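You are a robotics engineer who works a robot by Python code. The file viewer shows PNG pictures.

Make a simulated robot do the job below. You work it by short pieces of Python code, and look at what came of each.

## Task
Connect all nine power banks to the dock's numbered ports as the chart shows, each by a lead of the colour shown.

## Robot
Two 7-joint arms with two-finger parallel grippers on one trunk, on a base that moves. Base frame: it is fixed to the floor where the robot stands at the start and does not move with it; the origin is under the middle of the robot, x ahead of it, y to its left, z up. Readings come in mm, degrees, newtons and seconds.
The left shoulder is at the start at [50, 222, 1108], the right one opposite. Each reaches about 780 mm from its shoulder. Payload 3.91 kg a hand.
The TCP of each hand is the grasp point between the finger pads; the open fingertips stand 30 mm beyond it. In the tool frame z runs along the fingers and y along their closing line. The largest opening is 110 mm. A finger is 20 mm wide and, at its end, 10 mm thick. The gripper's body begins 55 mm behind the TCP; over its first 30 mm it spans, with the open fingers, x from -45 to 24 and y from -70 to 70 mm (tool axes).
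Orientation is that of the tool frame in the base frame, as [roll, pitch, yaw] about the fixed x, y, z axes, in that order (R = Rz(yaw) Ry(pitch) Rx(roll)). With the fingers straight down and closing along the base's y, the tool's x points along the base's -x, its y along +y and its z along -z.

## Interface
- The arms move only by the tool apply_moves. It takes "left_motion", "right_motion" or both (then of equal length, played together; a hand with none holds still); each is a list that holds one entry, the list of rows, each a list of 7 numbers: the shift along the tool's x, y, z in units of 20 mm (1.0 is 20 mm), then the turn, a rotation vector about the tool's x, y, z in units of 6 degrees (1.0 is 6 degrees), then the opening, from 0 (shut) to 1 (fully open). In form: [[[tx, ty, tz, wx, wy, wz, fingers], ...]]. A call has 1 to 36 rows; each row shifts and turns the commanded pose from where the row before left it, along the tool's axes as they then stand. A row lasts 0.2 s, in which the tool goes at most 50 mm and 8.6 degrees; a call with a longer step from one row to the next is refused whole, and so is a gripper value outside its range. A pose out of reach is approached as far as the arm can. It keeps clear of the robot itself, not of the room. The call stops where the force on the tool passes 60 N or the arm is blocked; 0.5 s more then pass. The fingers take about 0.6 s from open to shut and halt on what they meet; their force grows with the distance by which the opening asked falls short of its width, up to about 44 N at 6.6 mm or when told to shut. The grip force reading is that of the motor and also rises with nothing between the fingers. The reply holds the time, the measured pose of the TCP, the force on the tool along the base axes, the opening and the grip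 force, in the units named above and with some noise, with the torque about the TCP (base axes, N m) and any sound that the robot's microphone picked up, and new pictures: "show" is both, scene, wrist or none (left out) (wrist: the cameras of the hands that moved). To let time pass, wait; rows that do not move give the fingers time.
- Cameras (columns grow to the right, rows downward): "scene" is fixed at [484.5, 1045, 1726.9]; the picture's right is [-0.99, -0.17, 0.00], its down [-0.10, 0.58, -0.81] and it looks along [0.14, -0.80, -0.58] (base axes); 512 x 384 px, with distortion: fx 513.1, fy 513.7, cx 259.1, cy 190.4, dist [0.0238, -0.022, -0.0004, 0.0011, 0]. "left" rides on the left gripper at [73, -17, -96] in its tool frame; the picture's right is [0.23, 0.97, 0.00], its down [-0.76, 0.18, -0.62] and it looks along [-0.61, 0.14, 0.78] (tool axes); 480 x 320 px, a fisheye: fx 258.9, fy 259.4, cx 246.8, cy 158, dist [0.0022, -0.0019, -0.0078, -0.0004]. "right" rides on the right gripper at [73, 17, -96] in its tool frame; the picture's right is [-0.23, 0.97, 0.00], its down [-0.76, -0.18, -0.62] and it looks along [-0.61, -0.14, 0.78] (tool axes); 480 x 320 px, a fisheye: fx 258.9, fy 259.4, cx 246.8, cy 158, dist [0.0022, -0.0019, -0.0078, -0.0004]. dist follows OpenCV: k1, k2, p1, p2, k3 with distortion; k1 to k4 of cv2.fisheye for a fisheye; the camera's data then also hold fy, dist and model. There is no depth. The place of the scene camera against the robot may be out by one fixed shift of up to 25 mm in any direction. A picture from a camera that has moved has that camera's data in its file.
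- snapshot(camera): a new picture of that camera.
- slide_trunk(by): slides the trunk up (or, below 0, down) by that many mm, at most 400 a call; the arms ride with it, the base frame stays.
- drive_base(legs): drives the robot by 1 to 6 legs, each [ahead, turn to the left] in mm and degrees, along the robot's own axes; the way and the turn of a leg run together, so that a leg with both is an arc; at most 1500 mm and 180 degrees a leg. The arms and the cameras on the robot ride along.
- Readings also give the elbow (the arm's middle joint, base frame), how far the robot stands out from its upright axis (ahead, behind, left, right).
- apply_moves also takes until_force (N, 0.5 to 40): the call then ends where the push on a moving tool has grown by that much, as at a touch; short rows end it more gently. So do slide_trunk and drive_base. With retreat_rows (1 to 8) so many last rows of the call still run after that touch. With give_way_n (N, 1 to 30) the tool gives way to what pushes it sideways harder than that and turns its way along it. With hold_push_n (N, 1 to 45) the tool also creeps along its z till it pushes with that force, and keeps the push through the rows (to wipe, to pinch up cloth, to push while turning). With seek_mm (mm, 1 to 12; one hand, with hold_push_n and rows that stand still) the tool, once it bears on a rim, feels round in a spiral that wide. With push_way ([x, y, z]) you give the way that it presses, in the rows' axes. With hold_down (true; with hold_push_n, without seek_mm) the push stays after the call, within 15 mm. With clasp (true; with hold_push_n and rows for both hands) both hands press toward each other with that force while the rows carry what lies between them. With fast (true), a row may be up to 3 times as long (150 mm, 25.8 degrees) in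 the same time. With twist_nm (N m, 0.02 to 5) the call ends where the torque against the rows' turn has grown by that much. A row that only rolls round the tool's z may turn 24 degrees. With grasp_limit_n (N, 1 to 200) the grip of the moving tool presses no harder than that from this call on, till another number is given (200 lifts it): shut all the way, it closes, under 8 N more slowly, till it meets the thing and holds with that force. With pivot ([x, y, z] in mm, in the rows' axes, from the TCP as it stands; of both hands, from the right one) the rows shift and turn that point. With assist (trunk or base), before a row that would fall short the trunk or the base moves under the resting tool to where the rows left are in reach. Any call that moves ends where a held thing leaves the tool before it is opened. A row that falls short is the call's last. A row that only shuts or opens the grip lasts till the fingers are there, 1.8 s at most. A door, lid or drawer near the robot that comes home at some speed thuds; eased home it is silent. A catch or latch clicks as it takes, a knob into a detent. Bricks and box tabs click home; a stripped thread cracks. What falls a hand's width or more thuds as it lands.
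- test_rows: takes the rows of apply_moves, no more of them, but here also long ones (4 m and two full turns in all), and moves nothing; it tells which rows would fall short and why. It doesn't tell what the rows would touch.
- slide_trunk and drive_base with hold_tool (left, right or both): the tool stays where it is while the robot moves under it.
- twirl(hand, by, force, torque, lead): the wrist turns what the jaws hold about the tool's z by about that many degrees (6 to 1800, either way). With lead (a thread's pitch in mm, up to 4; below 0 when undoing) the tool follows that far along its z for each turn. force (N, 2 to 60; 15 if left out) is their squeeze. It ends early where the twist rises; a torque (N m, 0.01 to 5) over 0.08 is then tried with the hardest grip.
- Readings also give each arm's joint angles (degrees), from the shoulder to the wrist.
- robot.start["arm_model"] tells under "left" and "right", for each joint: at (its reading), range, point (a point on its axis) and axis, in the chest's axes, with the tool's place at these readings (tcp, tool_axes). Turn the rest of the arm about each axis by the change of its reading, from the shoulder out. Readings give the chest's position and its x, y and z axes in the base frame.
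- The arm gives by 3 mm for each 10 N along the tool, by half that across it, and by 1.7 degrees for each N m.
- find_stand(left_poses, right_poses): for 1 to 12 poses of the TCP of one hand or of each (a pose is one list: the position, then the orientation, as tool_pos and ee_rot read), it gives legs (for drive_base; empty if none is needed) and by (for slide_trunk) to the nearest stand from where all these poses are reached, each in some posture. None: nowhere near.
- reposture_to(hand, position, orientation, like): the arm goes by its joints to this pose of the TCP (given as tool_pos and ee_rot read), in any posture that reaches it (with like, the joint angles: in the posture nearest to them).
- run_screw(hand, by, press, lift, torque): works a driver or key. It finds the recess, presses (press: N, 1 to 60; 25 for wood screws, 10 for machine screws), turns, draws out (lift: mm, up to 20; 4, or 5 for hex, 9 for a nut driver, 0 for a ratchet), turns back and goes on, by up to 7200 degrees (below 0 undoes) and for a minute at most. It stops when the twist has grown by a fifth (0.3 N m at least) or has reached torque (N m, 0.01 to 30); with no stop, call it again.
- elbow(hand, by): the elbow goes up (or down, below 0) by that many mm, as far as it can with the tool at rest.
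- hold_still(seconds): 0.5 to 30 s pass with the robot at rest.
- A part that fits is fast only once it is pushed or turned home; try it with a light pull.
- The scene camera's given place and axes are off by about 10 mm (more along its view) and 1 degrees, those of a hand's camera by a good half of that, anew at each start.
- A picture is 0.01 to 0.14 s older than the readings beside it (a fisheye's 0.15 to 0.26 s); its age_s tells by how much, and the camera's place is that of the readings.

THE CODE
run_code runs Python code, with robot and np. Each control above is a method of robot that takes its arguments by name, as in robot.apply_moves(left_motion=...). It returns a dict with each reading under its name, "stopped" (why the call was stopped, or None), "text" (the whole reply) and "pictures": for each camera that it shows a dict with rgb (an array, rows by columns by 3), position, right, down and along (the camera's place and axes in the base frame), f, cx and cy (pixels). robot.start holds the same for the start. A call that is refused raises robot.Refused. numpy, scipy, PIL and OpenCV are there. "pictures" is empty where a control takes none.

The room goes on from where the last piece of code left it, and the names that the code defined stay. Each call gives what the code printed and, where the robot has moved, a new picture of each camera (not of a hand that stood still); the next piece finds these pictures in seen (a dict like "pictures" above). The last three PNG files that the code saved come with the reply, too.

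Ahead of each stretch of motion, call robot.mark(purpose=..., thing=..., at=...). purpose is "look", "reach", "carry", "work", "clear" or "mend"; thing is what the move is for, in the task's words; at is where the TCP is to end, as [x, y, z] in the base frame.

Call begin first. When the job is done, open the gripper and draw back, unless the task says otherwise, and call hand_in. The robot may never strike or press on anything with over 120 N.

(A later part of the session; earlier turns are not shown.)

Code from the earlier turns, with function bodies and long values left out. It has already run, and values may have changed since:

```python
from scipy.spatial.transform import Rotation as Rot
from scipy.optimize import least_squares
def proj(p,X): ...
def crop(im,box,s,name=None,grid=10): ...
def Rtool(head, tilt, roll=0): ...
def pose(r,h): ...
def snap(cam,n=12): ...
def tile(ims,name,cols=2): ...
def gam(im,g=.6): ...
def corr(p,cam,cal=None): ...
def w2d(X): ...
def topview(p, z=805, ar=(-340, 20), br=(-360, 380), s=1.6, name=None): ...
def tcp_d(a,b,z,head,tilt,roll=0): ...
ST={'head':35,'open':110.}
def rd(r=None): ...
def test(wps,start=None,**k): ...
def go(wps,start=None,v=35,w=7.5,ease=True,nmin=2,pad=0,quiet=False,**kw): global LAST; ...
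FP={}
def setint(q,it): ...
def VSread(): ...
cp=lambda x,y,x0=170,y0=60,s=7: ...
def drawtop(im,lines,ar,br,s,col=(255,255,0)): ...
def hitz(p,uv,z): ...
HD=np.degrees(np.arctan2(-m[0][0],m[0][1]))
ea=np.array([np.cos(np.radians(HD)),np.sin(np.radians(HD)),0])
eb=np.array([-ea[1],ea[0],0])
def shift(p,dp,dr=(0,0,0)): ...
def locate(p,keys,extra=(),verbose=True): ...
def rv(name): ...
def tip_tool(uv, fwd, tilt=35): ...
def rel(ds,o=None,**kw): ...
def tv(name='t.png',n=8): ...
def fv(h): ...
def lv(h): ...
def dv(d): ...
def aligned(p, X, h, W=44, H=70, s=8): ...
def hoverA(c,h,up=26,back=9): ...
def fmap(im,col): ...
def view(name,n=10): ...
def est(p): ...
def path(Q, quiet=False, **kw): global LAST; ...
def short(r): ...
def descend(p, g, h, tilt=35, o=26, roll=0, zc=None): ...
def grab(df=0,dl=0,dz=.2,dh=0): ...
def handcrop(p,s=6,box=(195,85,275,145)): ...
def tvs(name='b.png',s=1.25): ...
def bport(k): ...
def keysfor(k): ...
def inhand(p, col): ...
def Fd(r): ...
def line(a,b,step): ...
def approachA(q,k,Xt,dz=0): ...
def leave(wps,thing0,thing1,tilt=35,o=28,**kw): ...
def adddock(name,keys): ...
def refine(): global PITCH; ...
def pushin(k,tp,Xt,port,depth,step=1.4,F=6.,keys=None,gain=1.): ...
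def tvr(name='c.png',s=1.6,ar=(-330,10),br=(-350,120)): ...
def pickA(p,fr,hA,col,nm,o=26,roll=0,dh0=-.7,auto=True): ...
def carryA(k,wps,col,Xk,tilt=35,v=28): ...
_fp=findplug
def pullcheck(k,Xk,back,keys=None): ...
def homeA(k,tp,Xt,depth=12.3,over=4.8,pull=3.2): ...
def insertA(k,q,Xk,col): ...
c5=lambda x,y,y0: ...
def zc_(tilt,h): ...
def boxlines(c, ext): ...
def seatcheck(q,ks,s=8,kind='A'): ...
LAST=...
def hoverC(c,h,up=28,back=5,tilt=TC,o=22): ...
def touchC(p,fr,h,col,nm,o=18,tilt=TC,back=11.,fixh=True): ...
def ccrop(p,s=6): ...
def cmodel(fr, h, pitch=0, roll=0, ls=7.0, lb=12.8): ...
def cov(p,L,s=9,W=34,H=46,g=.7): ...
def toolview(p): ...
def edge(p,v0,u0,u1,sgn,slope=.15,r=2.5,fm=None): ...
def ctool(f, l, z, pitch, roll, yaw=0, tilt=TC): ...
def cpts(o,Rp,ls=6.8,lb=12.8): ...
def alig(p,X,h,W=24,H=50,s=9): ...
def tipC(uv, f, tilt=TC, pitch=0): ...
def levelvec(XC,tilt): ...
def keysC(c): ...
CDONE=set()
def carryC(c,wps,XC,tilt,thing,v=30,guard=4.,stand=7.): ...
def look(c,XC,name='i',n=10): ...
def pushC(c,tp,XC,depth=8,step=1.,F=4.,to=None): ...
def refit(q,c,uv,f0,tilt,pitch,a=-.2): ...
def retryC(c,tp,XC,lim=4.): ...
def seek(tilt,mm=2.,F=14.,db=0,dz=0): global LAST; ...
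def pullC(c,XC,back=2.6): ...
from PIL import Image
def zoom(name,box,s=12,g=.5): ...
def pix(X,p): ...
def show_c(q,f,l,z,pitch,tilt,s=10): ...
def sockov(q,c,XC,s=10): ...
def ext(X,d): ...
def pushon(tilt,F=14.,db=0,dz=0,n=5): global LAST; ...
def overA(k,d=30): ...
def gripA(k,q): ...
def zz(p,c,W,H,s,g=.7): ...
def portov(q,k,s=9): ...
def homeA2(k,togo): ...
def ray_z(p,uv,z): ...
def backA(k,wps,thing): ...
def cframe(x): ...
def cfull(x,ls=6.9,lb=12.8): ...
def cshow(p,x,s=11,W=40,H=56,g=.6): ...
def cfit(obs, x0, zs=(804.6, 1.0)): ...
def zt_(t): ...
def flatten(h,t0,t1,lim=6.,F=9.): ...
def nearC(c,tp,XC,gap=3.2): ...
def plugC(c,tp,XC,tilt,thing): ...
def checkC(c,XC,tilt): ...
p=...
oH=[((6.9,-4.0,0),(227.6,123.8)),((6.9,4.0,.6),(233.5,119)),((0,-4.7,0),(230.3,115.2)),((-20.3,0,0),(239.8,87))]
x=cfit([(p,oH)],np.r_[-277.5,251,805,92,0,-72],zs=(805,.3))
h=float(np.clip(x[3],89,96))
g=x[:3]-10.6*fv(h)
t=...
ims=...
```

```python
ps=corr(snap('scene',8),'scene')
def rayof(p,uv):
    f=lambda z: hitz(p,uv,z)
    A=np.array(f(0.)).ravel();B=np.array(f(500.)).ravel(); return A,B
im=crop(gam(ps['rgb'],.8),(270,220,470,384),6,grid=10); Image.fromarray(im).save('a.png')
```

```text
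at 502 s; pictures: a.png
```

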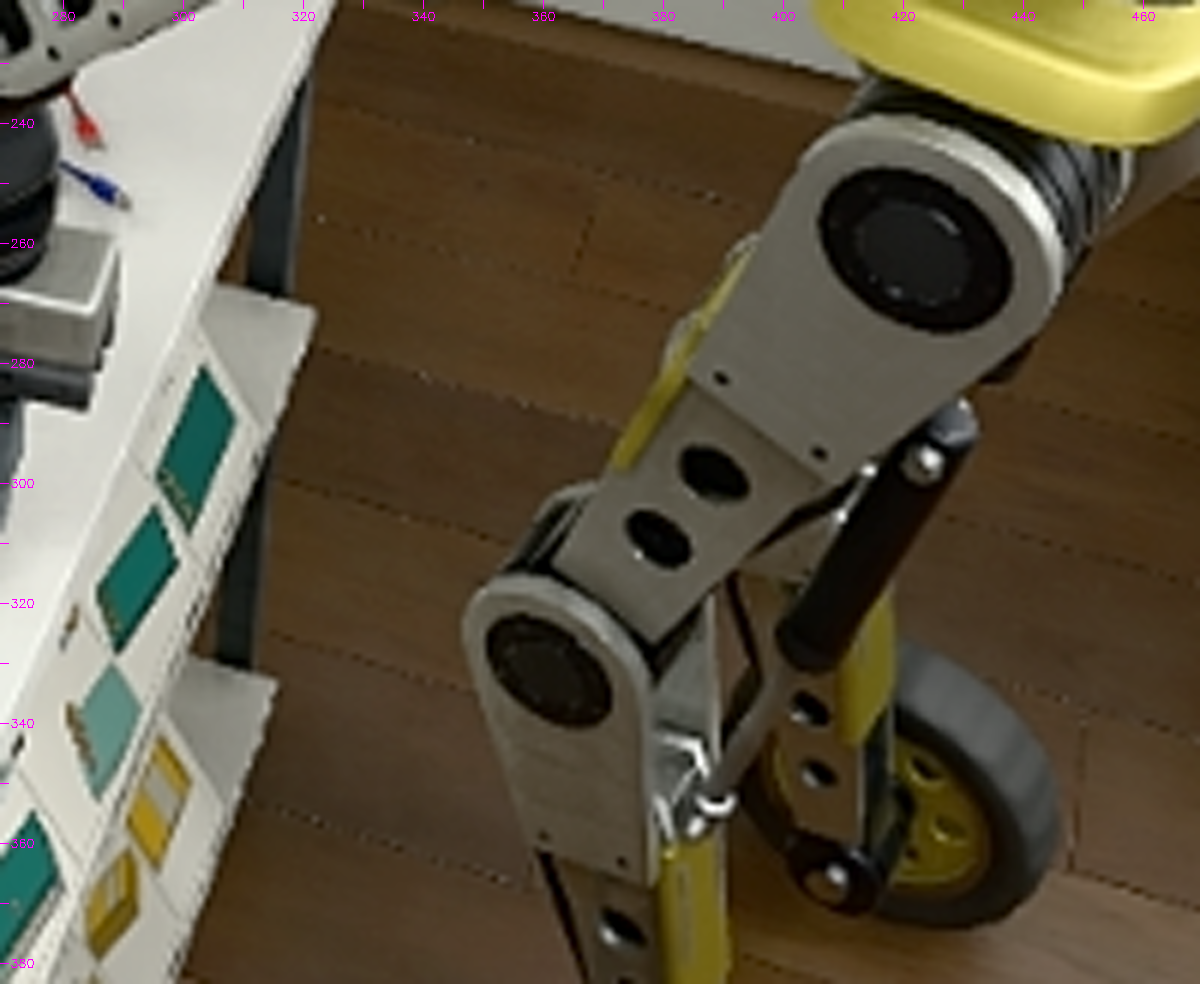

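```python
import cv2
def rayw(p,uv):
    X0=np.array(p['position'],float); 
    f=lambda d: proj(p,(X0+1000*(np.array(p['along'])+d[0]*np.array(p['right'])+d[1]*np.array(p['down'])))[None])[0]-np.array(uv)
    d=least_squares(f,[0,0]).x; v=np.array(p['along'])+d[0]*np.array(p['right'])+d[1]*np.array(p['down']); return X0,v/np.linalg.norm(v)
hh=np.radians(-27.6); RX=np.array([np.cos(hh),np.sin(hh),0]);RY=np.array([-np.sin(hh),np.cos(hh),0]);O_=np.array([180.4,-97.7,0])
for y0 in (120,160,200,240):
    out=[]
    for uv in [(422,261),(361,331),(347,326)]:
        X0,v=rayw(ps,uv); t=(y0-(X0-O_)@RY)/(v@RY); X=X0+t*v; out.append((round((X-O_)@RX),round(X[2]),round(w2d(X)[0])))
    print(y0,out)
```

```text
120 [(-22, 790, -604), (106, 412, -480), (155, 401, -433)]
160 [(-32, 825, -602), (92, 462, -483), (139, 451, -437)]
200 [(-41, 861, -600), (78, 512, -485), (123, 502, -442)]
240 [(-50, 897, -598), (64, 563, -488), (107, 553, -446)]
at 502 s; pictures: none, as the robot has not moved
```

```python
for T in (26,30):
    test([(g[0],g[1],805,h,T,0,14),(g[0],g[1],830,h,T,0,0),(-235,262,885,68,T,15,0),(-165,258,930,30,T,52,0),(-95,225,946,6,T,85,0),(-45,216,944,0,T,90,0),(-21,216,944,0,T,90,0)],start=ST['aim'])
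```

```text
24 rows every row is in reach
25 rows every row is in reach
at 502 s; pictures: scene
```

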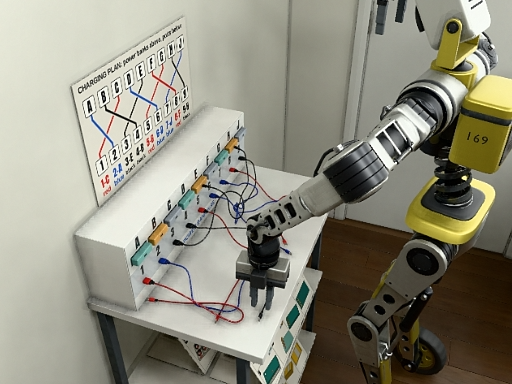

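```python
TH=27.; g=x[:3]-10.4*fv(h)
r=descend(p,g,h,tilt=TH,o=15)
p2=view('tB',16); e=est(p2); print(e)
x2=x.copy()
tile(cshow(p2,x2,s=13),'a.png',2)
```

```text
t 504.8 read [-274.83  239.59  804.12   92.84   26.8    -0.27] F [0.59 0.13 0.7 ] w 15.3 0.0 q [ 27  92 -76 115  48 -68 152] ['stopped in row 12 (left hand): the force on the tool changed by as much as was asked; the ']
[-275.05  239.84  804.48   92.96   26.82   -0.23]
at 505 s; pictures: scene, left, a.png
```

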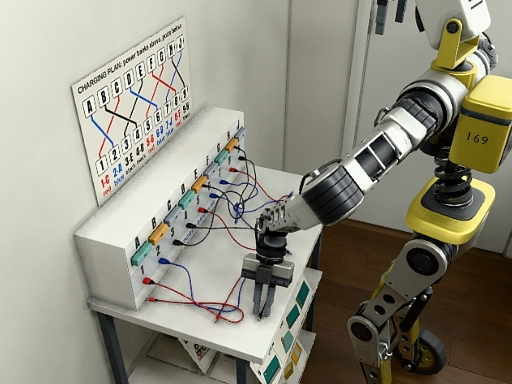

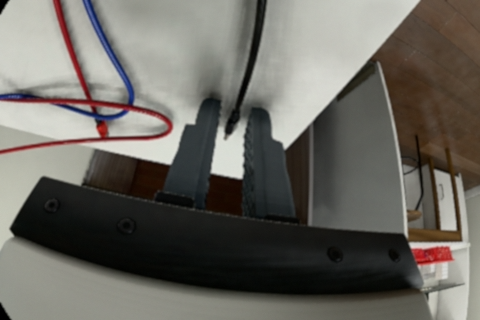

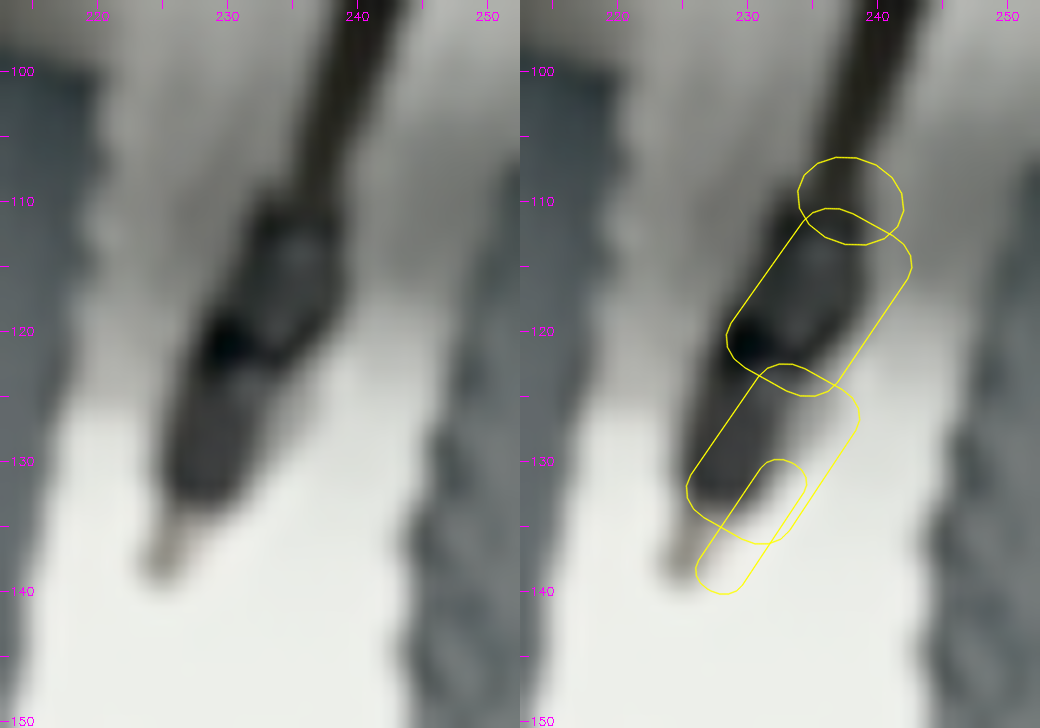

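```python
oT=[((6.9,-4.0,0),(225.0,139.6)),((0,-4.7,0),(228,134.2)),((-12.5,-4.5,0),(231.6,122.6)),((-20.3,0,0),(235.6,110.3))]
x=cfit([(p2,oT),(p,oH)],x,zs=(805,.5))
df=(x[:3]-e[:3])@fv(e[3]); dl=(x[:3]-e[:3])@lv(e[3]); print('front ahead',df,'left',dl,'up',x[2]-e[2])
r=grab(np.clip(df-10.4,-1.5,1.5),dl*.7,.1)
q=view('gB',16); e2=est(q); print(e2)
x3=x.copy(); x3[5]=-90; x3[:3]+=((e2[:3]-x[:3])@lv(e2[3]))*lv(e2[3]); x3[3]=e2[3]
tile(cshow(p2,x)+cshow(q,x3),'a.png',4)
```

```text
fit [-276.67  251.77  804.83   93.03   -1.41  -69.51   -0.56    0.14   -0.02] cost 7.200578949496302
front ahead 12.002936754135701 left 0.9981289638570503 up 0.34370722909409324
t 505.7 read [-276.16  241.04  803.12   92.84   26.8    -0.27] F [-0.59 -0.13 -0.4 ] w 4.6 44.4 q [ 27  92 -77 115  48 -68 152] []
[-276.55  241.1   803.99   92.91   26.82   -0.22]
at 506 s; pictures: scene, left, a.png
```

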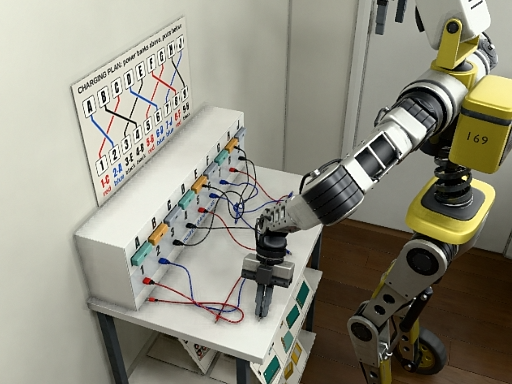

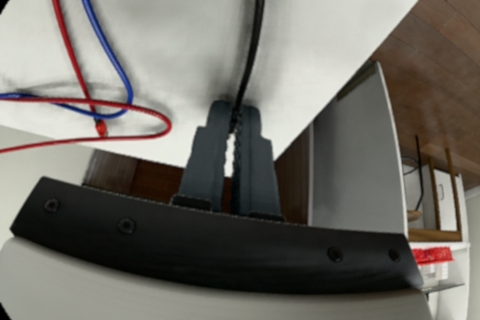

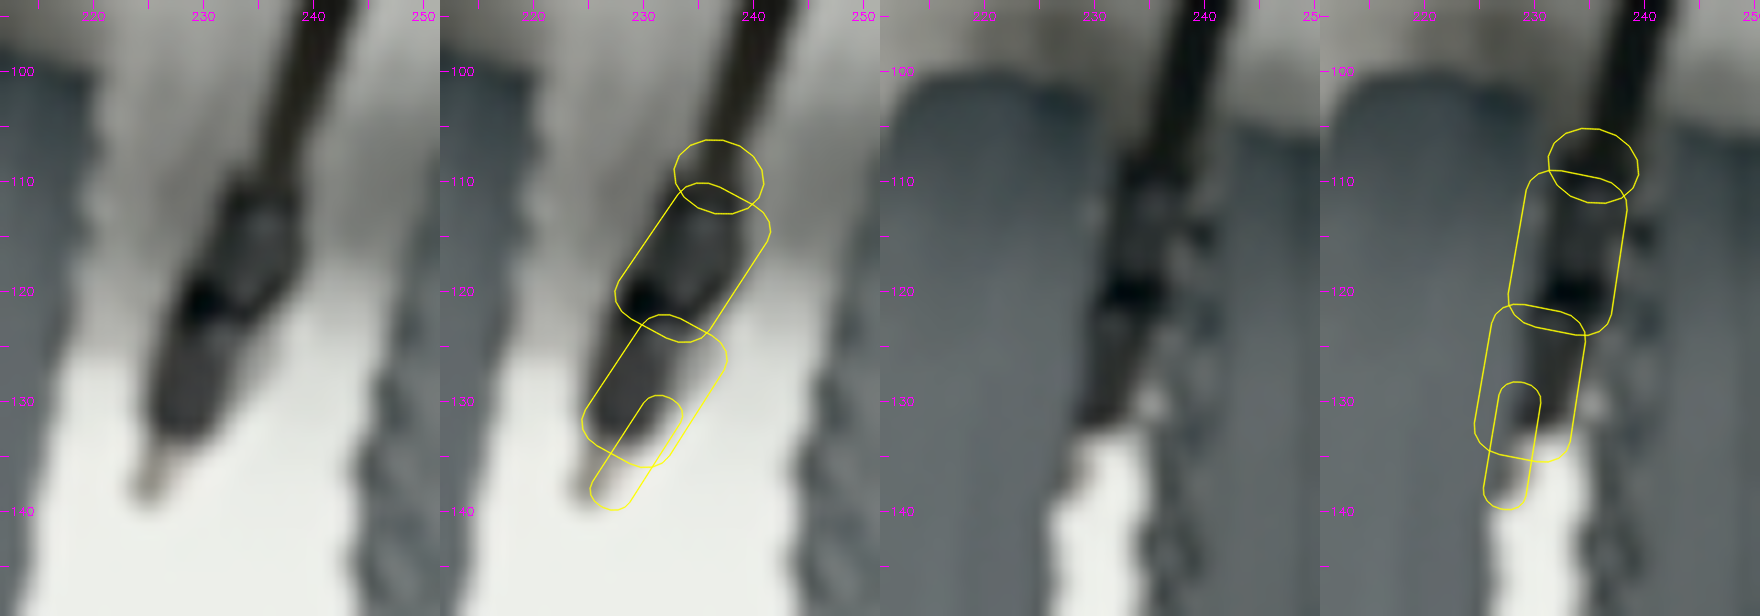

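```python
def estH(p,T,ro):
    tip=w2d(p['P']+30*p['R'][:,2]); w=np.degrees(Rot.from_matrix(p['R']@Rtool(HD,T,ro).T).as_rotvec()); return np.r_[tip,w@ea,w@eb,w[2]]
def lookH(c,XC,T,ro,keys,name='i',verbose=False):
    q=locate(view(name,12),keys,verbose=verbose); tp=w2d(q['P']+q['R']@XC)-FP['c'+c]; print('tip rel socket',tp,'turn err',estH(q,T,ro)[3:]); return q,tp
def carryH(c,wps,XC,T,ro,thing,stand=8.):
    t_=Rtool(0,T,ro)@(XC-[0,0,30]); S=FP['c'+c]; b=S[1]-t_[1]-1.5; z=S[2]-t_[2]; a=S[0]-t_[0]-stand-1
    wps=wps+[(a-26,b,z+1,0,T,ro,0),(a-12,b,z,0,T,ro,0),(a,b,z,0,T,ro,0)]
    t=test(wps,start=ST['aim'],v=30,w=7)
    if 'every row' not in t['text']: return None
    robot.mark(purpose='carry',thing=thing+', small plug to bank '+c,at=tcp_d(a+14,b,z,0,T,ro)[0].round().tolist())
    r=go(wps,start=ST['aim'],v=30,w=7,pad=1,quiet=True,until_force=4.5); short(r); print('elbow',w2d(r['left_elbow'])); return r
o,Rp=ctool(10.7,0,.3,-1.2,0,0,26.8); XC0=cpts(o,Rp)['tipc']; XC=ext(XC0,1.3); T=26.; print(levelvec(XC,T))
ST['aim']=np.r_[rd()[:3]+[0,0,.8],92.9,26.8,0]; a=ST['aim']
r=carryH('B',[(a[0]+2,a[1],830,92,27,0,0),(-235,262,885,68,T,15,0),(-165,258,930,30,T,52,0),(-100,226,946,6,T,85,0)],XC,T,90,'black lead from port 4')
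KB=['n1','n2','cA','lA','lB']
q,tp=lookH('B',XC,T,90,KB,'sB',True)
tvs('b.png',s=1.6); Image.fromarray(gam(q['rgb'],.7)).resize((1200,800),Image.BICUBIC).save('a.png')
```

```text
[18.63  0.07 -0.45]
23 rows every row is in reach
t 518.1 read [ -44.61  213.98  945.41  168.11 -165.96   89.59] F [-0.47 -0.2  -0.2 ] w 4.6 44.3 q [  75   53 -125   86   13 -110   51] []
elbow [-269.3   163.53 1154.7 ]
locate ['n1', 'n2', 'lA'] dp [-1.54  1.33 -0.48] [-0.06 -0.02  0.03] res [ 0.16  0.03 -0.02  0.22 -0.12 -0.38]
tip rel socket [-11.16   0.11   0.27] turn err [ 0.32 -0.13  0.09]
at 518 s; pictures: scene, left, b.png, a.png
```

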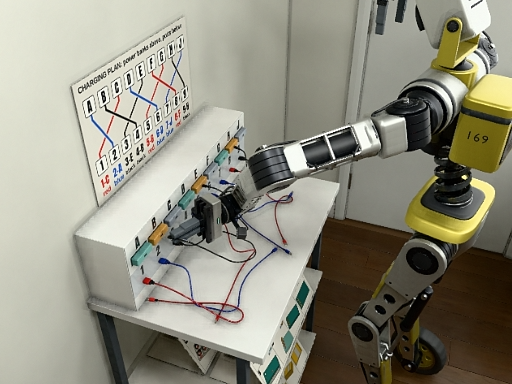

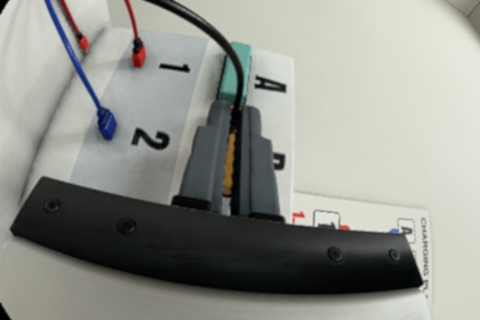

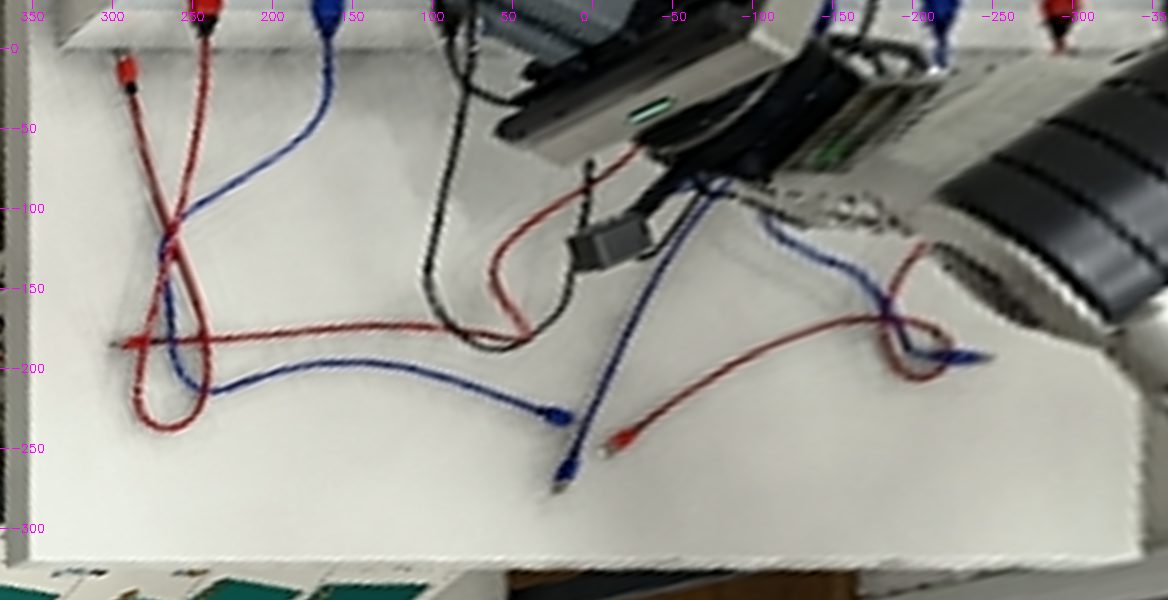

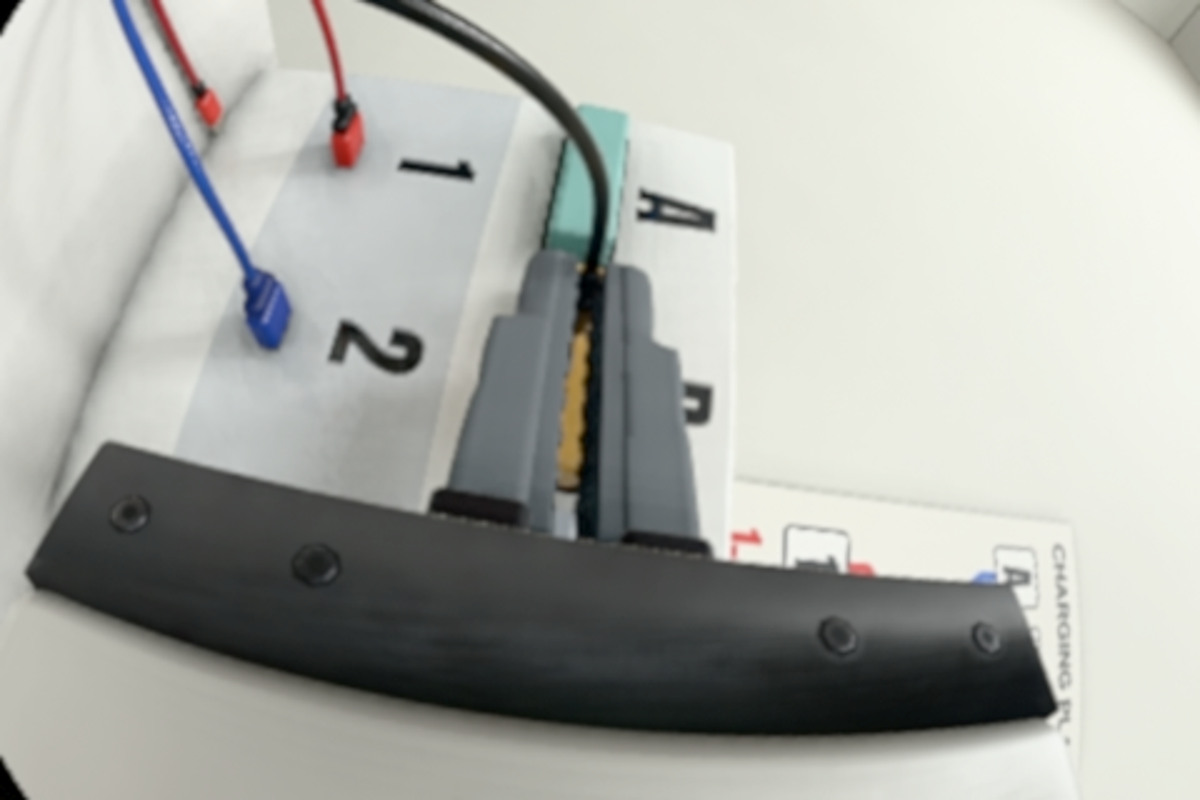

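```python
_keysC=keysC; KOV={}
def keysC(c): return KOV.get(c,_keysC(c))
KOV['B']=['n1','n2','lA']
HR=[0.]
def pushon(tilt,F=14.,db=0,dz=0,n=7):
    global LAST
    t=np.radians(tilt); R=Rtool(0,tilt,HR[0]); s=R.T@np.array([0,db,dz])/20
    rows=[[float(s[0]),float(s[1]),float(s[2]),0.,0.,0.,0.]]+[[0.]*7]*n
    r=robot.apply_moves(left_motion=[rows],hold_push_n=F,push_way=[-float(np.cos(t)),0.,float(np.sin(t))],show='wrist'); LAST=r
    short(r); ST['aim']=np.r_[rd()[:3],0,tilt,HR[0]]; return r
HR[0]=90.
robot.mark(purpose='work',thing='black lead from port 4: press its small plug into bank B',at=tcp_d(*(ST['aim']+[17,0,0,0,0,0]))[0].round().tolist())
q1,tp=nearC('B',tp,XC,gap=4.)
q2,tp2,r=pushC('B',tp,XC,depth=5,F=5.5)
tile([ccrop(q1,9),ccrop(q2,9)],'a.png')
```

```text
tip rel socket [-2.48  0.71 -0.04] hand [151.32 177.24  89.67]
t 521.5 read [ -32.6   213.92  945.81  168.51 -165.96   89.59] F [-1.72  0.86 -0.9 ] w 4.6 43.5 q [  75   52 -124   83   14 -108   50] ['stopped in row 9 (left hand): the force on the tool changed by as much as was asked; the c']
tip rel socket [ 0.87  0.33 -0.35] hand [ 164.12 -170.42   89.66]
at 522 s; pictures: scene, left, a.png
```

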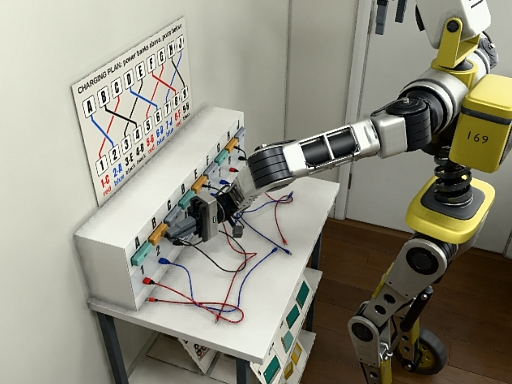

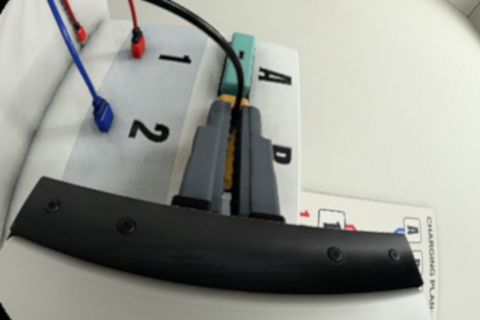

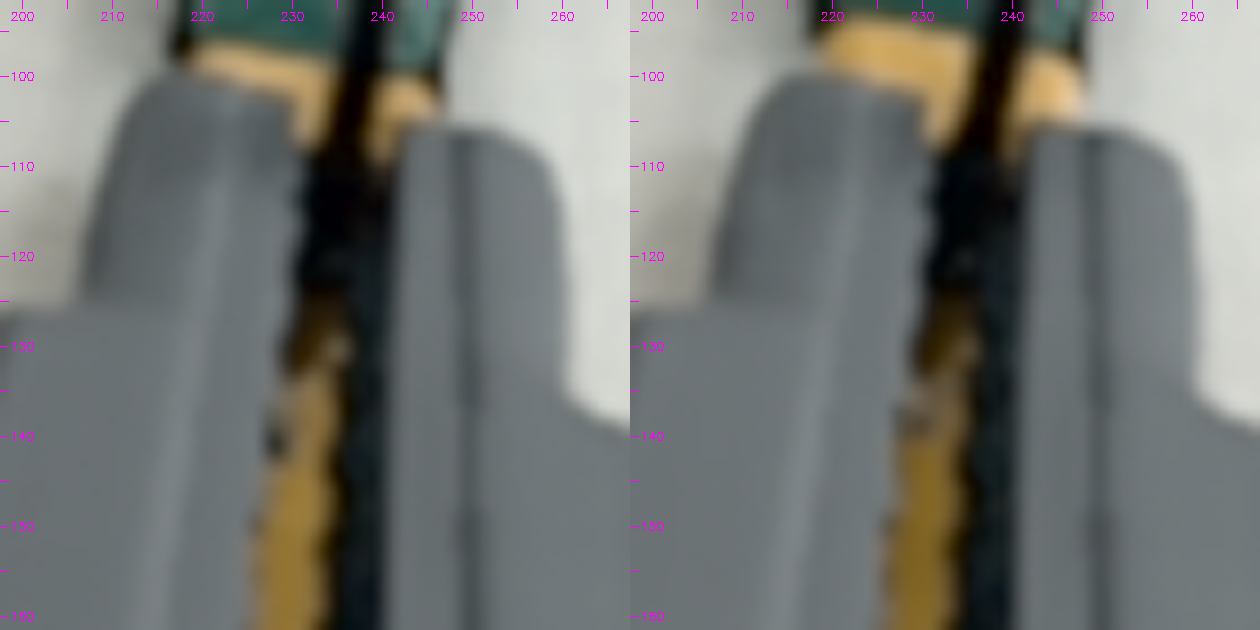

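```python
r=pushon(T,10.,n=5); q2,tp2=look('B',XC)
if tp2[0]>2.3:
    F=Fd(r); r=pushon(T,15.,db=float(np.clip(F[1]*.25,-.7,.7)),dz=float(np.clip(F[2]*.15,-.5,.5)),n=7); q2,tp2=look('B',XC)
tile([ccrop(q2,9)],'a.png',1)
```

```text
t 523.1 read [ -32.85  214.23  944.51 -168.46 -143.13   89.5 ] F [-9.94 -0.39 -0.8 ] w 4.6 44.4 q [  75   51 -124   82   14 -108   49] []
tip rel socket [ 2.    0.52 -0.32] hand [-176.04 -150.79   89.56]
at 523 s; pictures: scene, a.png
```

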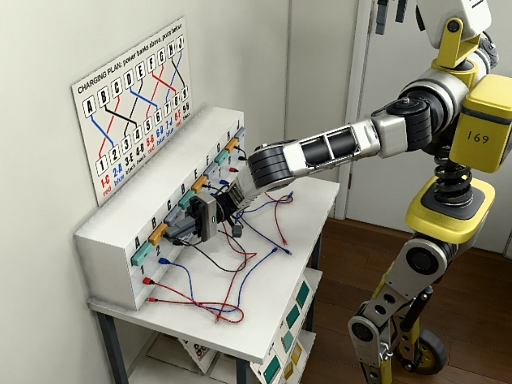

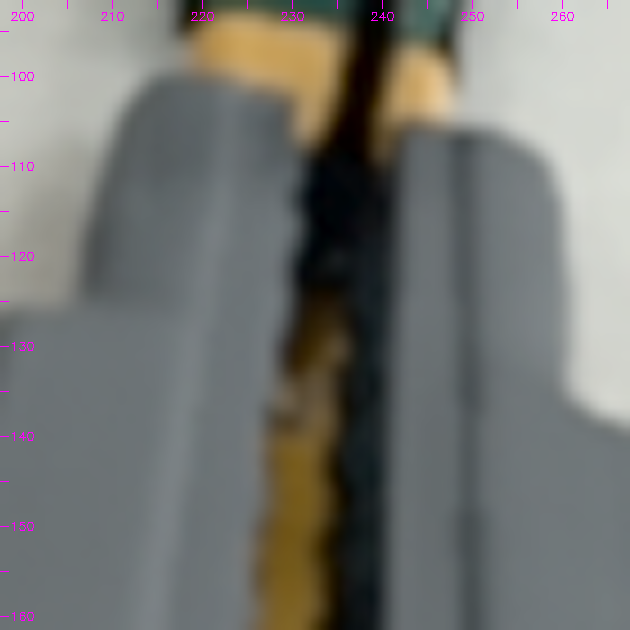

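```python
def seek(tilt,mm=2.,F=14.):
    global LAST
    t=np.radians(tilt)
    r=robot.apply_moves(left_motion=[[[0.]*7]*2],hold_push_n=F,seek_mm=mm,push_way=[-float(np.cos(t)),0.,float(np.sin(t))],show='wrist'); LAST=r
    short(r); known=('time','left_','right_','trunk','robot x','stands','chest','left joints')
    print([l for l in r['text'].split('\n') if not l.startswith(known)])
    ST['aim']=np.r_[rd()[:3],0,tilt,HR[0]]; return r
r=seek(T,2.5,14.); q2,tp2=look('B',XC); print(estH(q2,T,90))
tile([ccrop(q2,9)],'a.png',1)
```

```text
t 531.2 read [-29.21 215.65 946.27  -2.03  23.2   88.48] F [-1.08 -0.23  0.5 ] w 4.6 44.2 q [  74   52 -122   83   14 -107   49] ['heard: snap', 'stopped in row 2 (left hand): it sank and bears again, or is held from two sides; the comm']
['the left tool went since the first touch: [3.0, -0.3, 0.9]', 'heard: snap', 'stopped in row 2 (left hand): it sank and bears again, or is held from two sides; the commanded pose is now the measured one']
tip rel socket [ 5.3   0.74 -0.39] hand [-1.75 23.4  88.41]
[-29.85 215.82 944.03  -1.59   0.06   0.85]
at 531 s; pictures: scene, left, a.png
```

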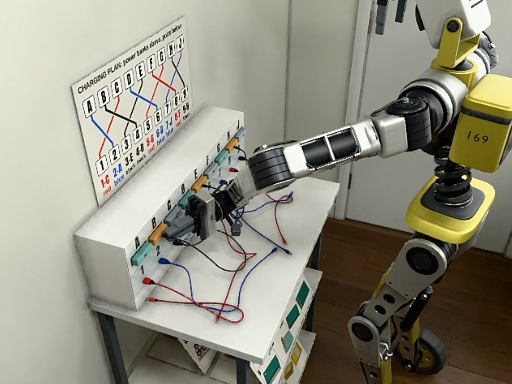

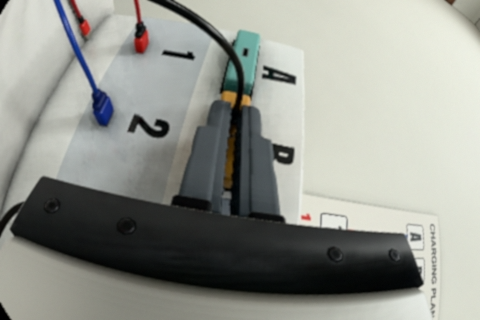

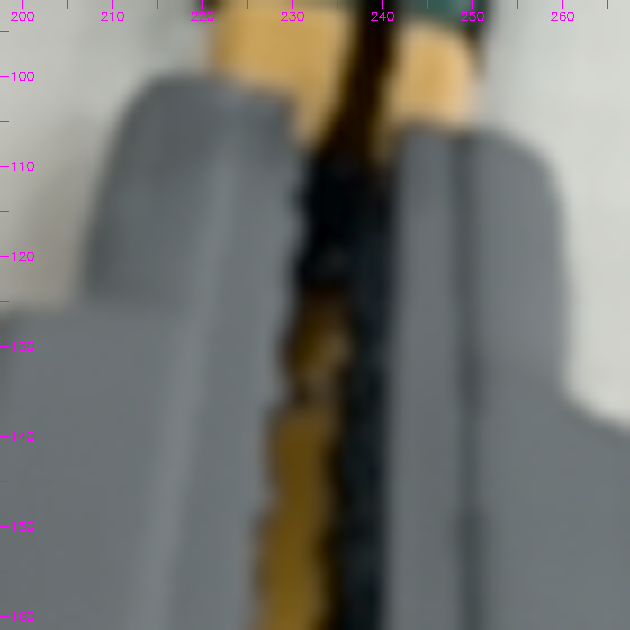

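```python
r=pushon(T,15.,n=6); q2,tp2=look('B',XC); print(estH(q2,T,90))
F=-Fd(LAST)[0]; q5,tp5=pullC('B',XC,back=(F+3.)/2.37); print(estH(q5,T,90))
tile([ccrop(q2,9),ccrop(q5,9)],'a.png',2)
```

```text
t 532.8 read [-28.14 215.04 944.82  -7.23  17.1   88.64] F [-15.31  -0.62   2.6 ] w 4.6 43.9 q [  74   52 -121   81   14 -107   48] []
tip rel socket [ 6.68  0.96 -0.35] hand [-5.71 18.6  88.6 ]
[-28.46 215.77 944.09  -1.39   0.16   1.69]
t 534.6 read [-27.4  215.36 944.71  -6.29  19.44  88.2 ] F [5.5 2.  1.1] w 4.6 44.1 q [  74   53 -121   83   13 -107   48] []
tip rel socket [ 6.42  0.95 -0.35] hand [-7.42 18.3  88.18]
[-28.74 216.21 944.12  -1.8    0.24   0.28]
at 535 s; pictures: scene, a.png
```

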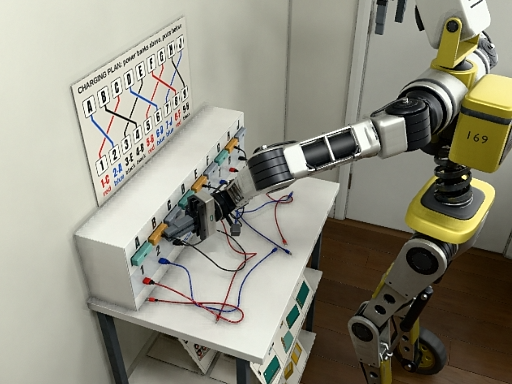

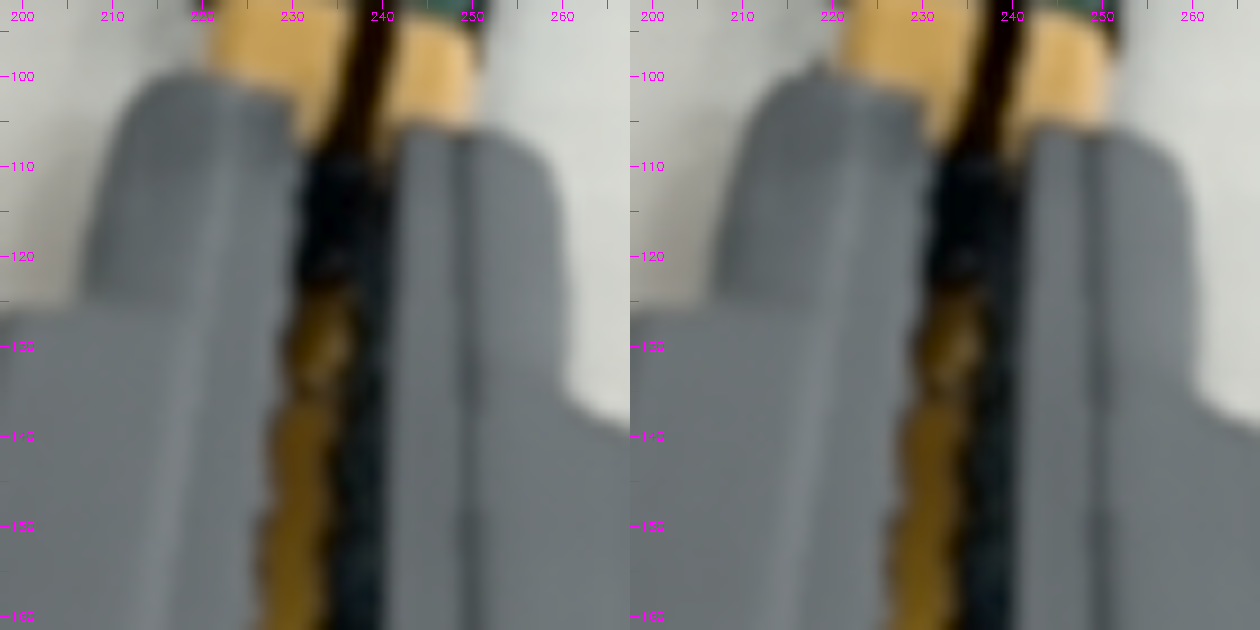

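```python
CDONE.add('B'); HR[0]=0.; KOV.clear()
Fp=Fd(LAST); P_,R_=pose(LAST,'left'); tipr=w2d(P_+30*R_[:,2])
ST['aim']=np.r_[tipr-np.array([Fp[0]/2.4,Fp[1]/3,Fp[2]/3]),0,26,88.3]
a0=ST['aim'].copy(); a0[0]+=1.6; a0[1]+=.5
wps=[(a0[0]-13,a0[1]-23,a0[2],0,26,88.3,20),(-68,186,985,0,26,62,20),(-92,250,992,0,27,24,16),(-88,320,925,0,28,0,12),(-50,324,826,3,28,0,12)]
t=test(wps,start=a0)
if 'every row' in t['text']:
    robot.mark(purpose='clear',thing='black lead in bank B',at=tcp_d(*wps[0][:6])[0].round().tolist())
    path([(*a0,14),(*a0,20)],quiet=True)
    robot.mark(purpose='reach',thing='small plug of the red lead from port 1',at=tcp_d(*wps[-1][:6])[0].round().tolist())
    r=go(wps,start=ST['aim'],pad=1,quiet=True); short(r)
    p=locate(view('hC',16),['n1','n2','n3']); print(est(p))
    Image.fromarray(gam(p['rgb'],.7)).resize((1200,800),Image.BICUBIC).save('a.png')
    topview(p,803,(-90,10),(240,350),8,name='b.png'); tvs('c.png',s=1.6)
```

```text
18 rows every row is in reach
t 539.0 read [-51.96 324.3  826.46   3.76  27.8    0.18] F [0.17 0.14 0.  ] w 12.3 0.1 q [  80   83 -123   65  115  -24  -10] []
Traceback (most recent call last):
  File "code189", line 13, in <module>
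    p=locate(view('hC',16),['n1','n2','n3']); print(est(p))
  File "code34", line 22, in locate
    X=d2w([o[0] for o in ob]);uv=np.array([o[1] for o in ob]);sg=np.array([o[2] for o in ob])
  File "code10", line 6, in d2w
    def d2w(d): d=np.array(d,float); return O5+d[...,0:1]*ea+d[...,1:2]*eb+d[...,2:3]*ez
                                               ~~~~~~~~~~^~~
ValueError: operands could not be broadcast together with shapes (0,) (3,)
at 539 s; pictures: scene, left
```

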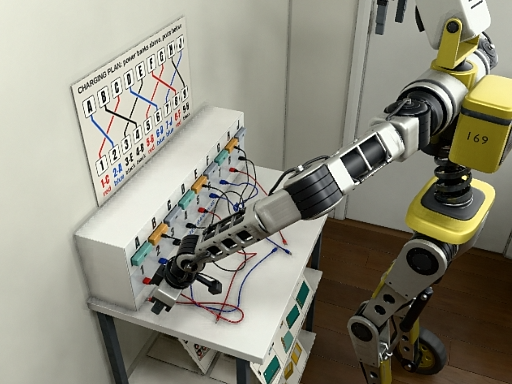

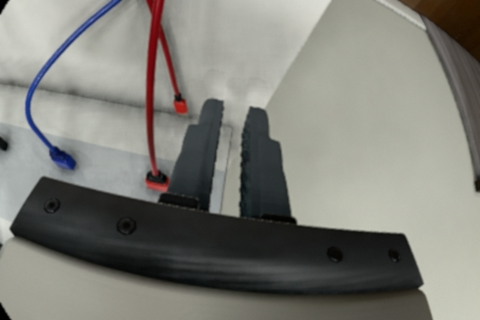

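```python
p=rv('hC'); print(w2d(LAST['left_elbow']))
tile(seatcheck(p,[1,2],s=10)+[crop(gam(p['rgb'],.7),(160,75,205,130),9,grid=5)],'a.png',3)
topview(p,803,(-110,10),(240,350),7,name='b.png'); tvs('c.png',s=1.6)
```

```text
[-381.01  263.68 1196.9 ]
at 539 s; pictures: a.png, b.png, c.png
```

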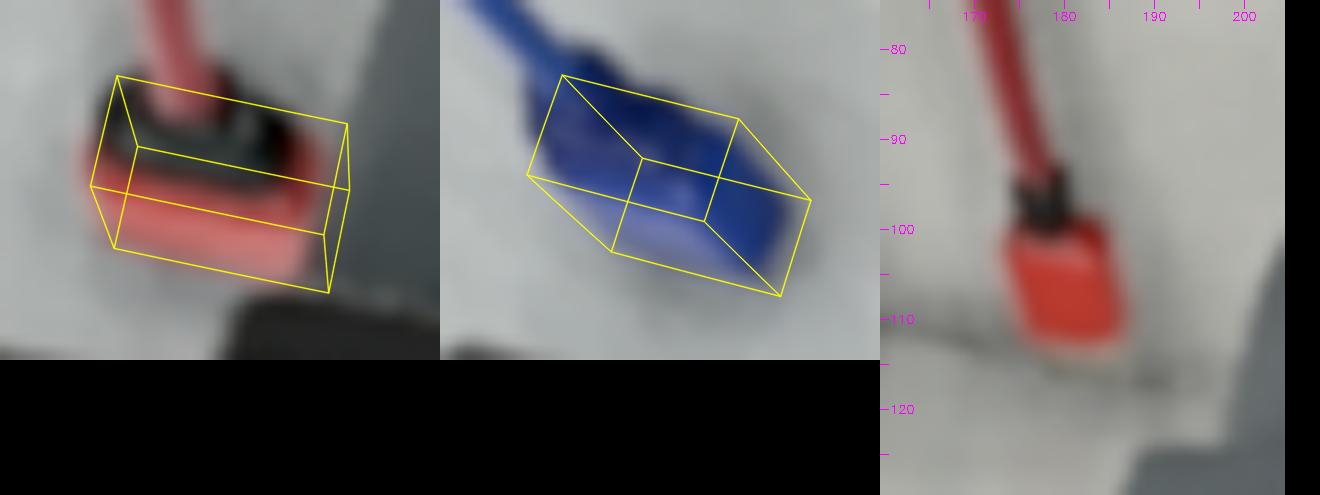

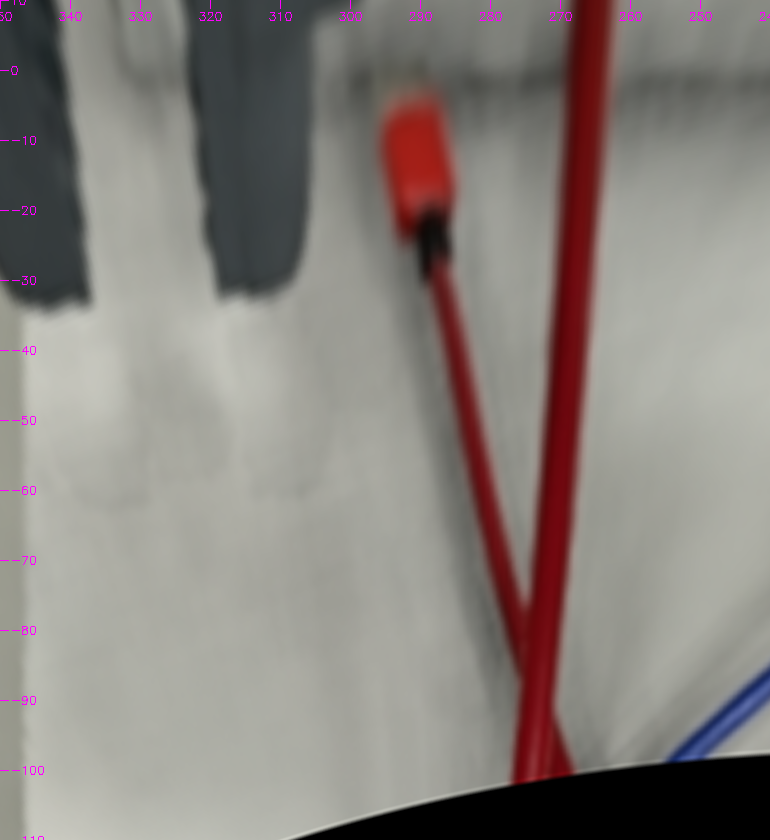

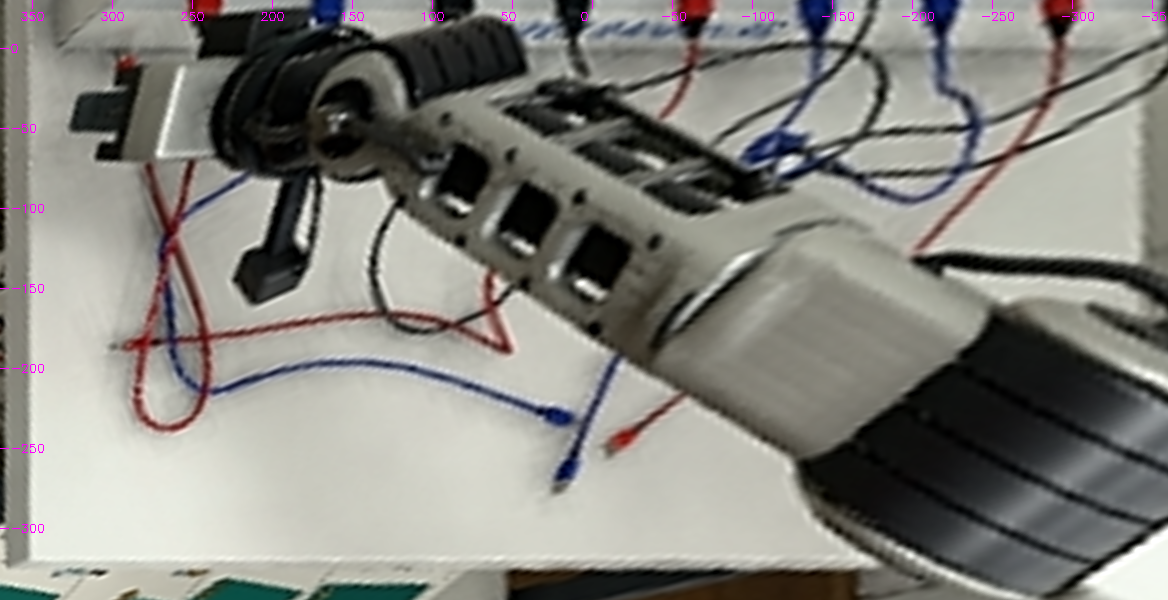

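```python
oH=[((-.2,0,2.55),(181.9,112.9)),((-12.2,0,2.55),(179,102.2)),((-20.3,0,0),(177.2,95.5))]
x=cfit([(p,oH)],np.r_[-7.5,291,802.5,11,0,0],zs=(802.5,.3))
e=est(p); d=ST['aim']-e; d[2:]=0
g=x[:3]-25*fv(x[3]); print(g)
wps=[(-68,312,862,5,28,0,18),(-70,290,874,7,28,0,20),(-58,285+d[1],852,7,28,0,20),(g[0]-11+d[0],g[1]-1.3+d[1],826,7,28,0,18)]
t=test(wps,start=ST['aim'])
robot.mark(purpose='reach',thing='red lead from port 1, just behind its small plug',at=tcp_d(g[0],g[1],805,7,28)[0].round().tolist())
r=go(wps,start=ST['aim'],v=22,pad=1,quiet=True); short(r)
p=view('hC2',12); print(est(p))
tile(cshow(p,x)+[cv2.resize(gam(p['rgb'],.7),(924,616))],'a.png',3)
```

```text
fit [ -8.69 291.88 802.49  11.59   4.16 -10.45] cost 3.106191688030301
[-33.18 286.86 802.49]
6 rows every row is in reach
t 540.9 read [-42.61 282.5  825.86   7.36  27.8    0.18] F [-0.54 -0.32 -0.3 ] w 18.4 0.2 q [  81   82 -121   73   90  -25   20] []
[-42.97 283.62 825.66   7.44  27.78   0.25]
at 541 s; pictures: scene, left
```

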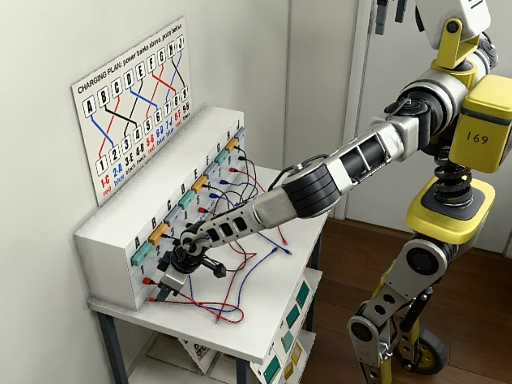

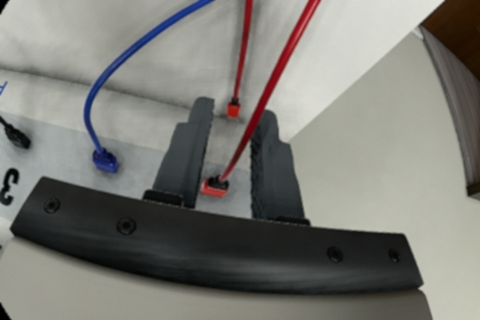

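```python
im0=crop(gam(p['rgb'],.7),(210,75,255,130),9,grid=5)
fr,h,w_,im=_fp(p,x[:2],11,'red','C',fixh=True); print(fr,h,w_)
g=fr-22.5*fv(11)
robot.mark(purpose='work',thing='red lead from port 1: slide its small plug out from the dock foot',at=tcp_d(-112,312,805,14,28)[0].round().tolist())
if abs(fr[1]-x[1])<3 and abs(fr[0]-x[0])<4:
    r=descend(p,g,8,tilt=28,o=14)
    p2=view('tC',10); print(est(p2))
    tile([im0,im,crop(gam(p2['rgb'],.7),(205,95,260,155),9,grid=5)],'a.png',3)
else: tile([im0,im],'a.png',2)
```

```text
[-12.  288.9 805. ] 11 8.8
t 543.6 read [-33.95 286.8  806.49   8.81  27.9    0.27] F [-0.41  0.01 -0.1 ] w 13.5 0.1 q [  76   78 -121   68   96  -21   18] ['stopped in row 11 (left hand): the force on the tool changed by as much as was asked; the ']
[-34.46 286.11 805.6    8.79  27.83   0.22]
at 544 s; pictures: scene, left, a.png
```

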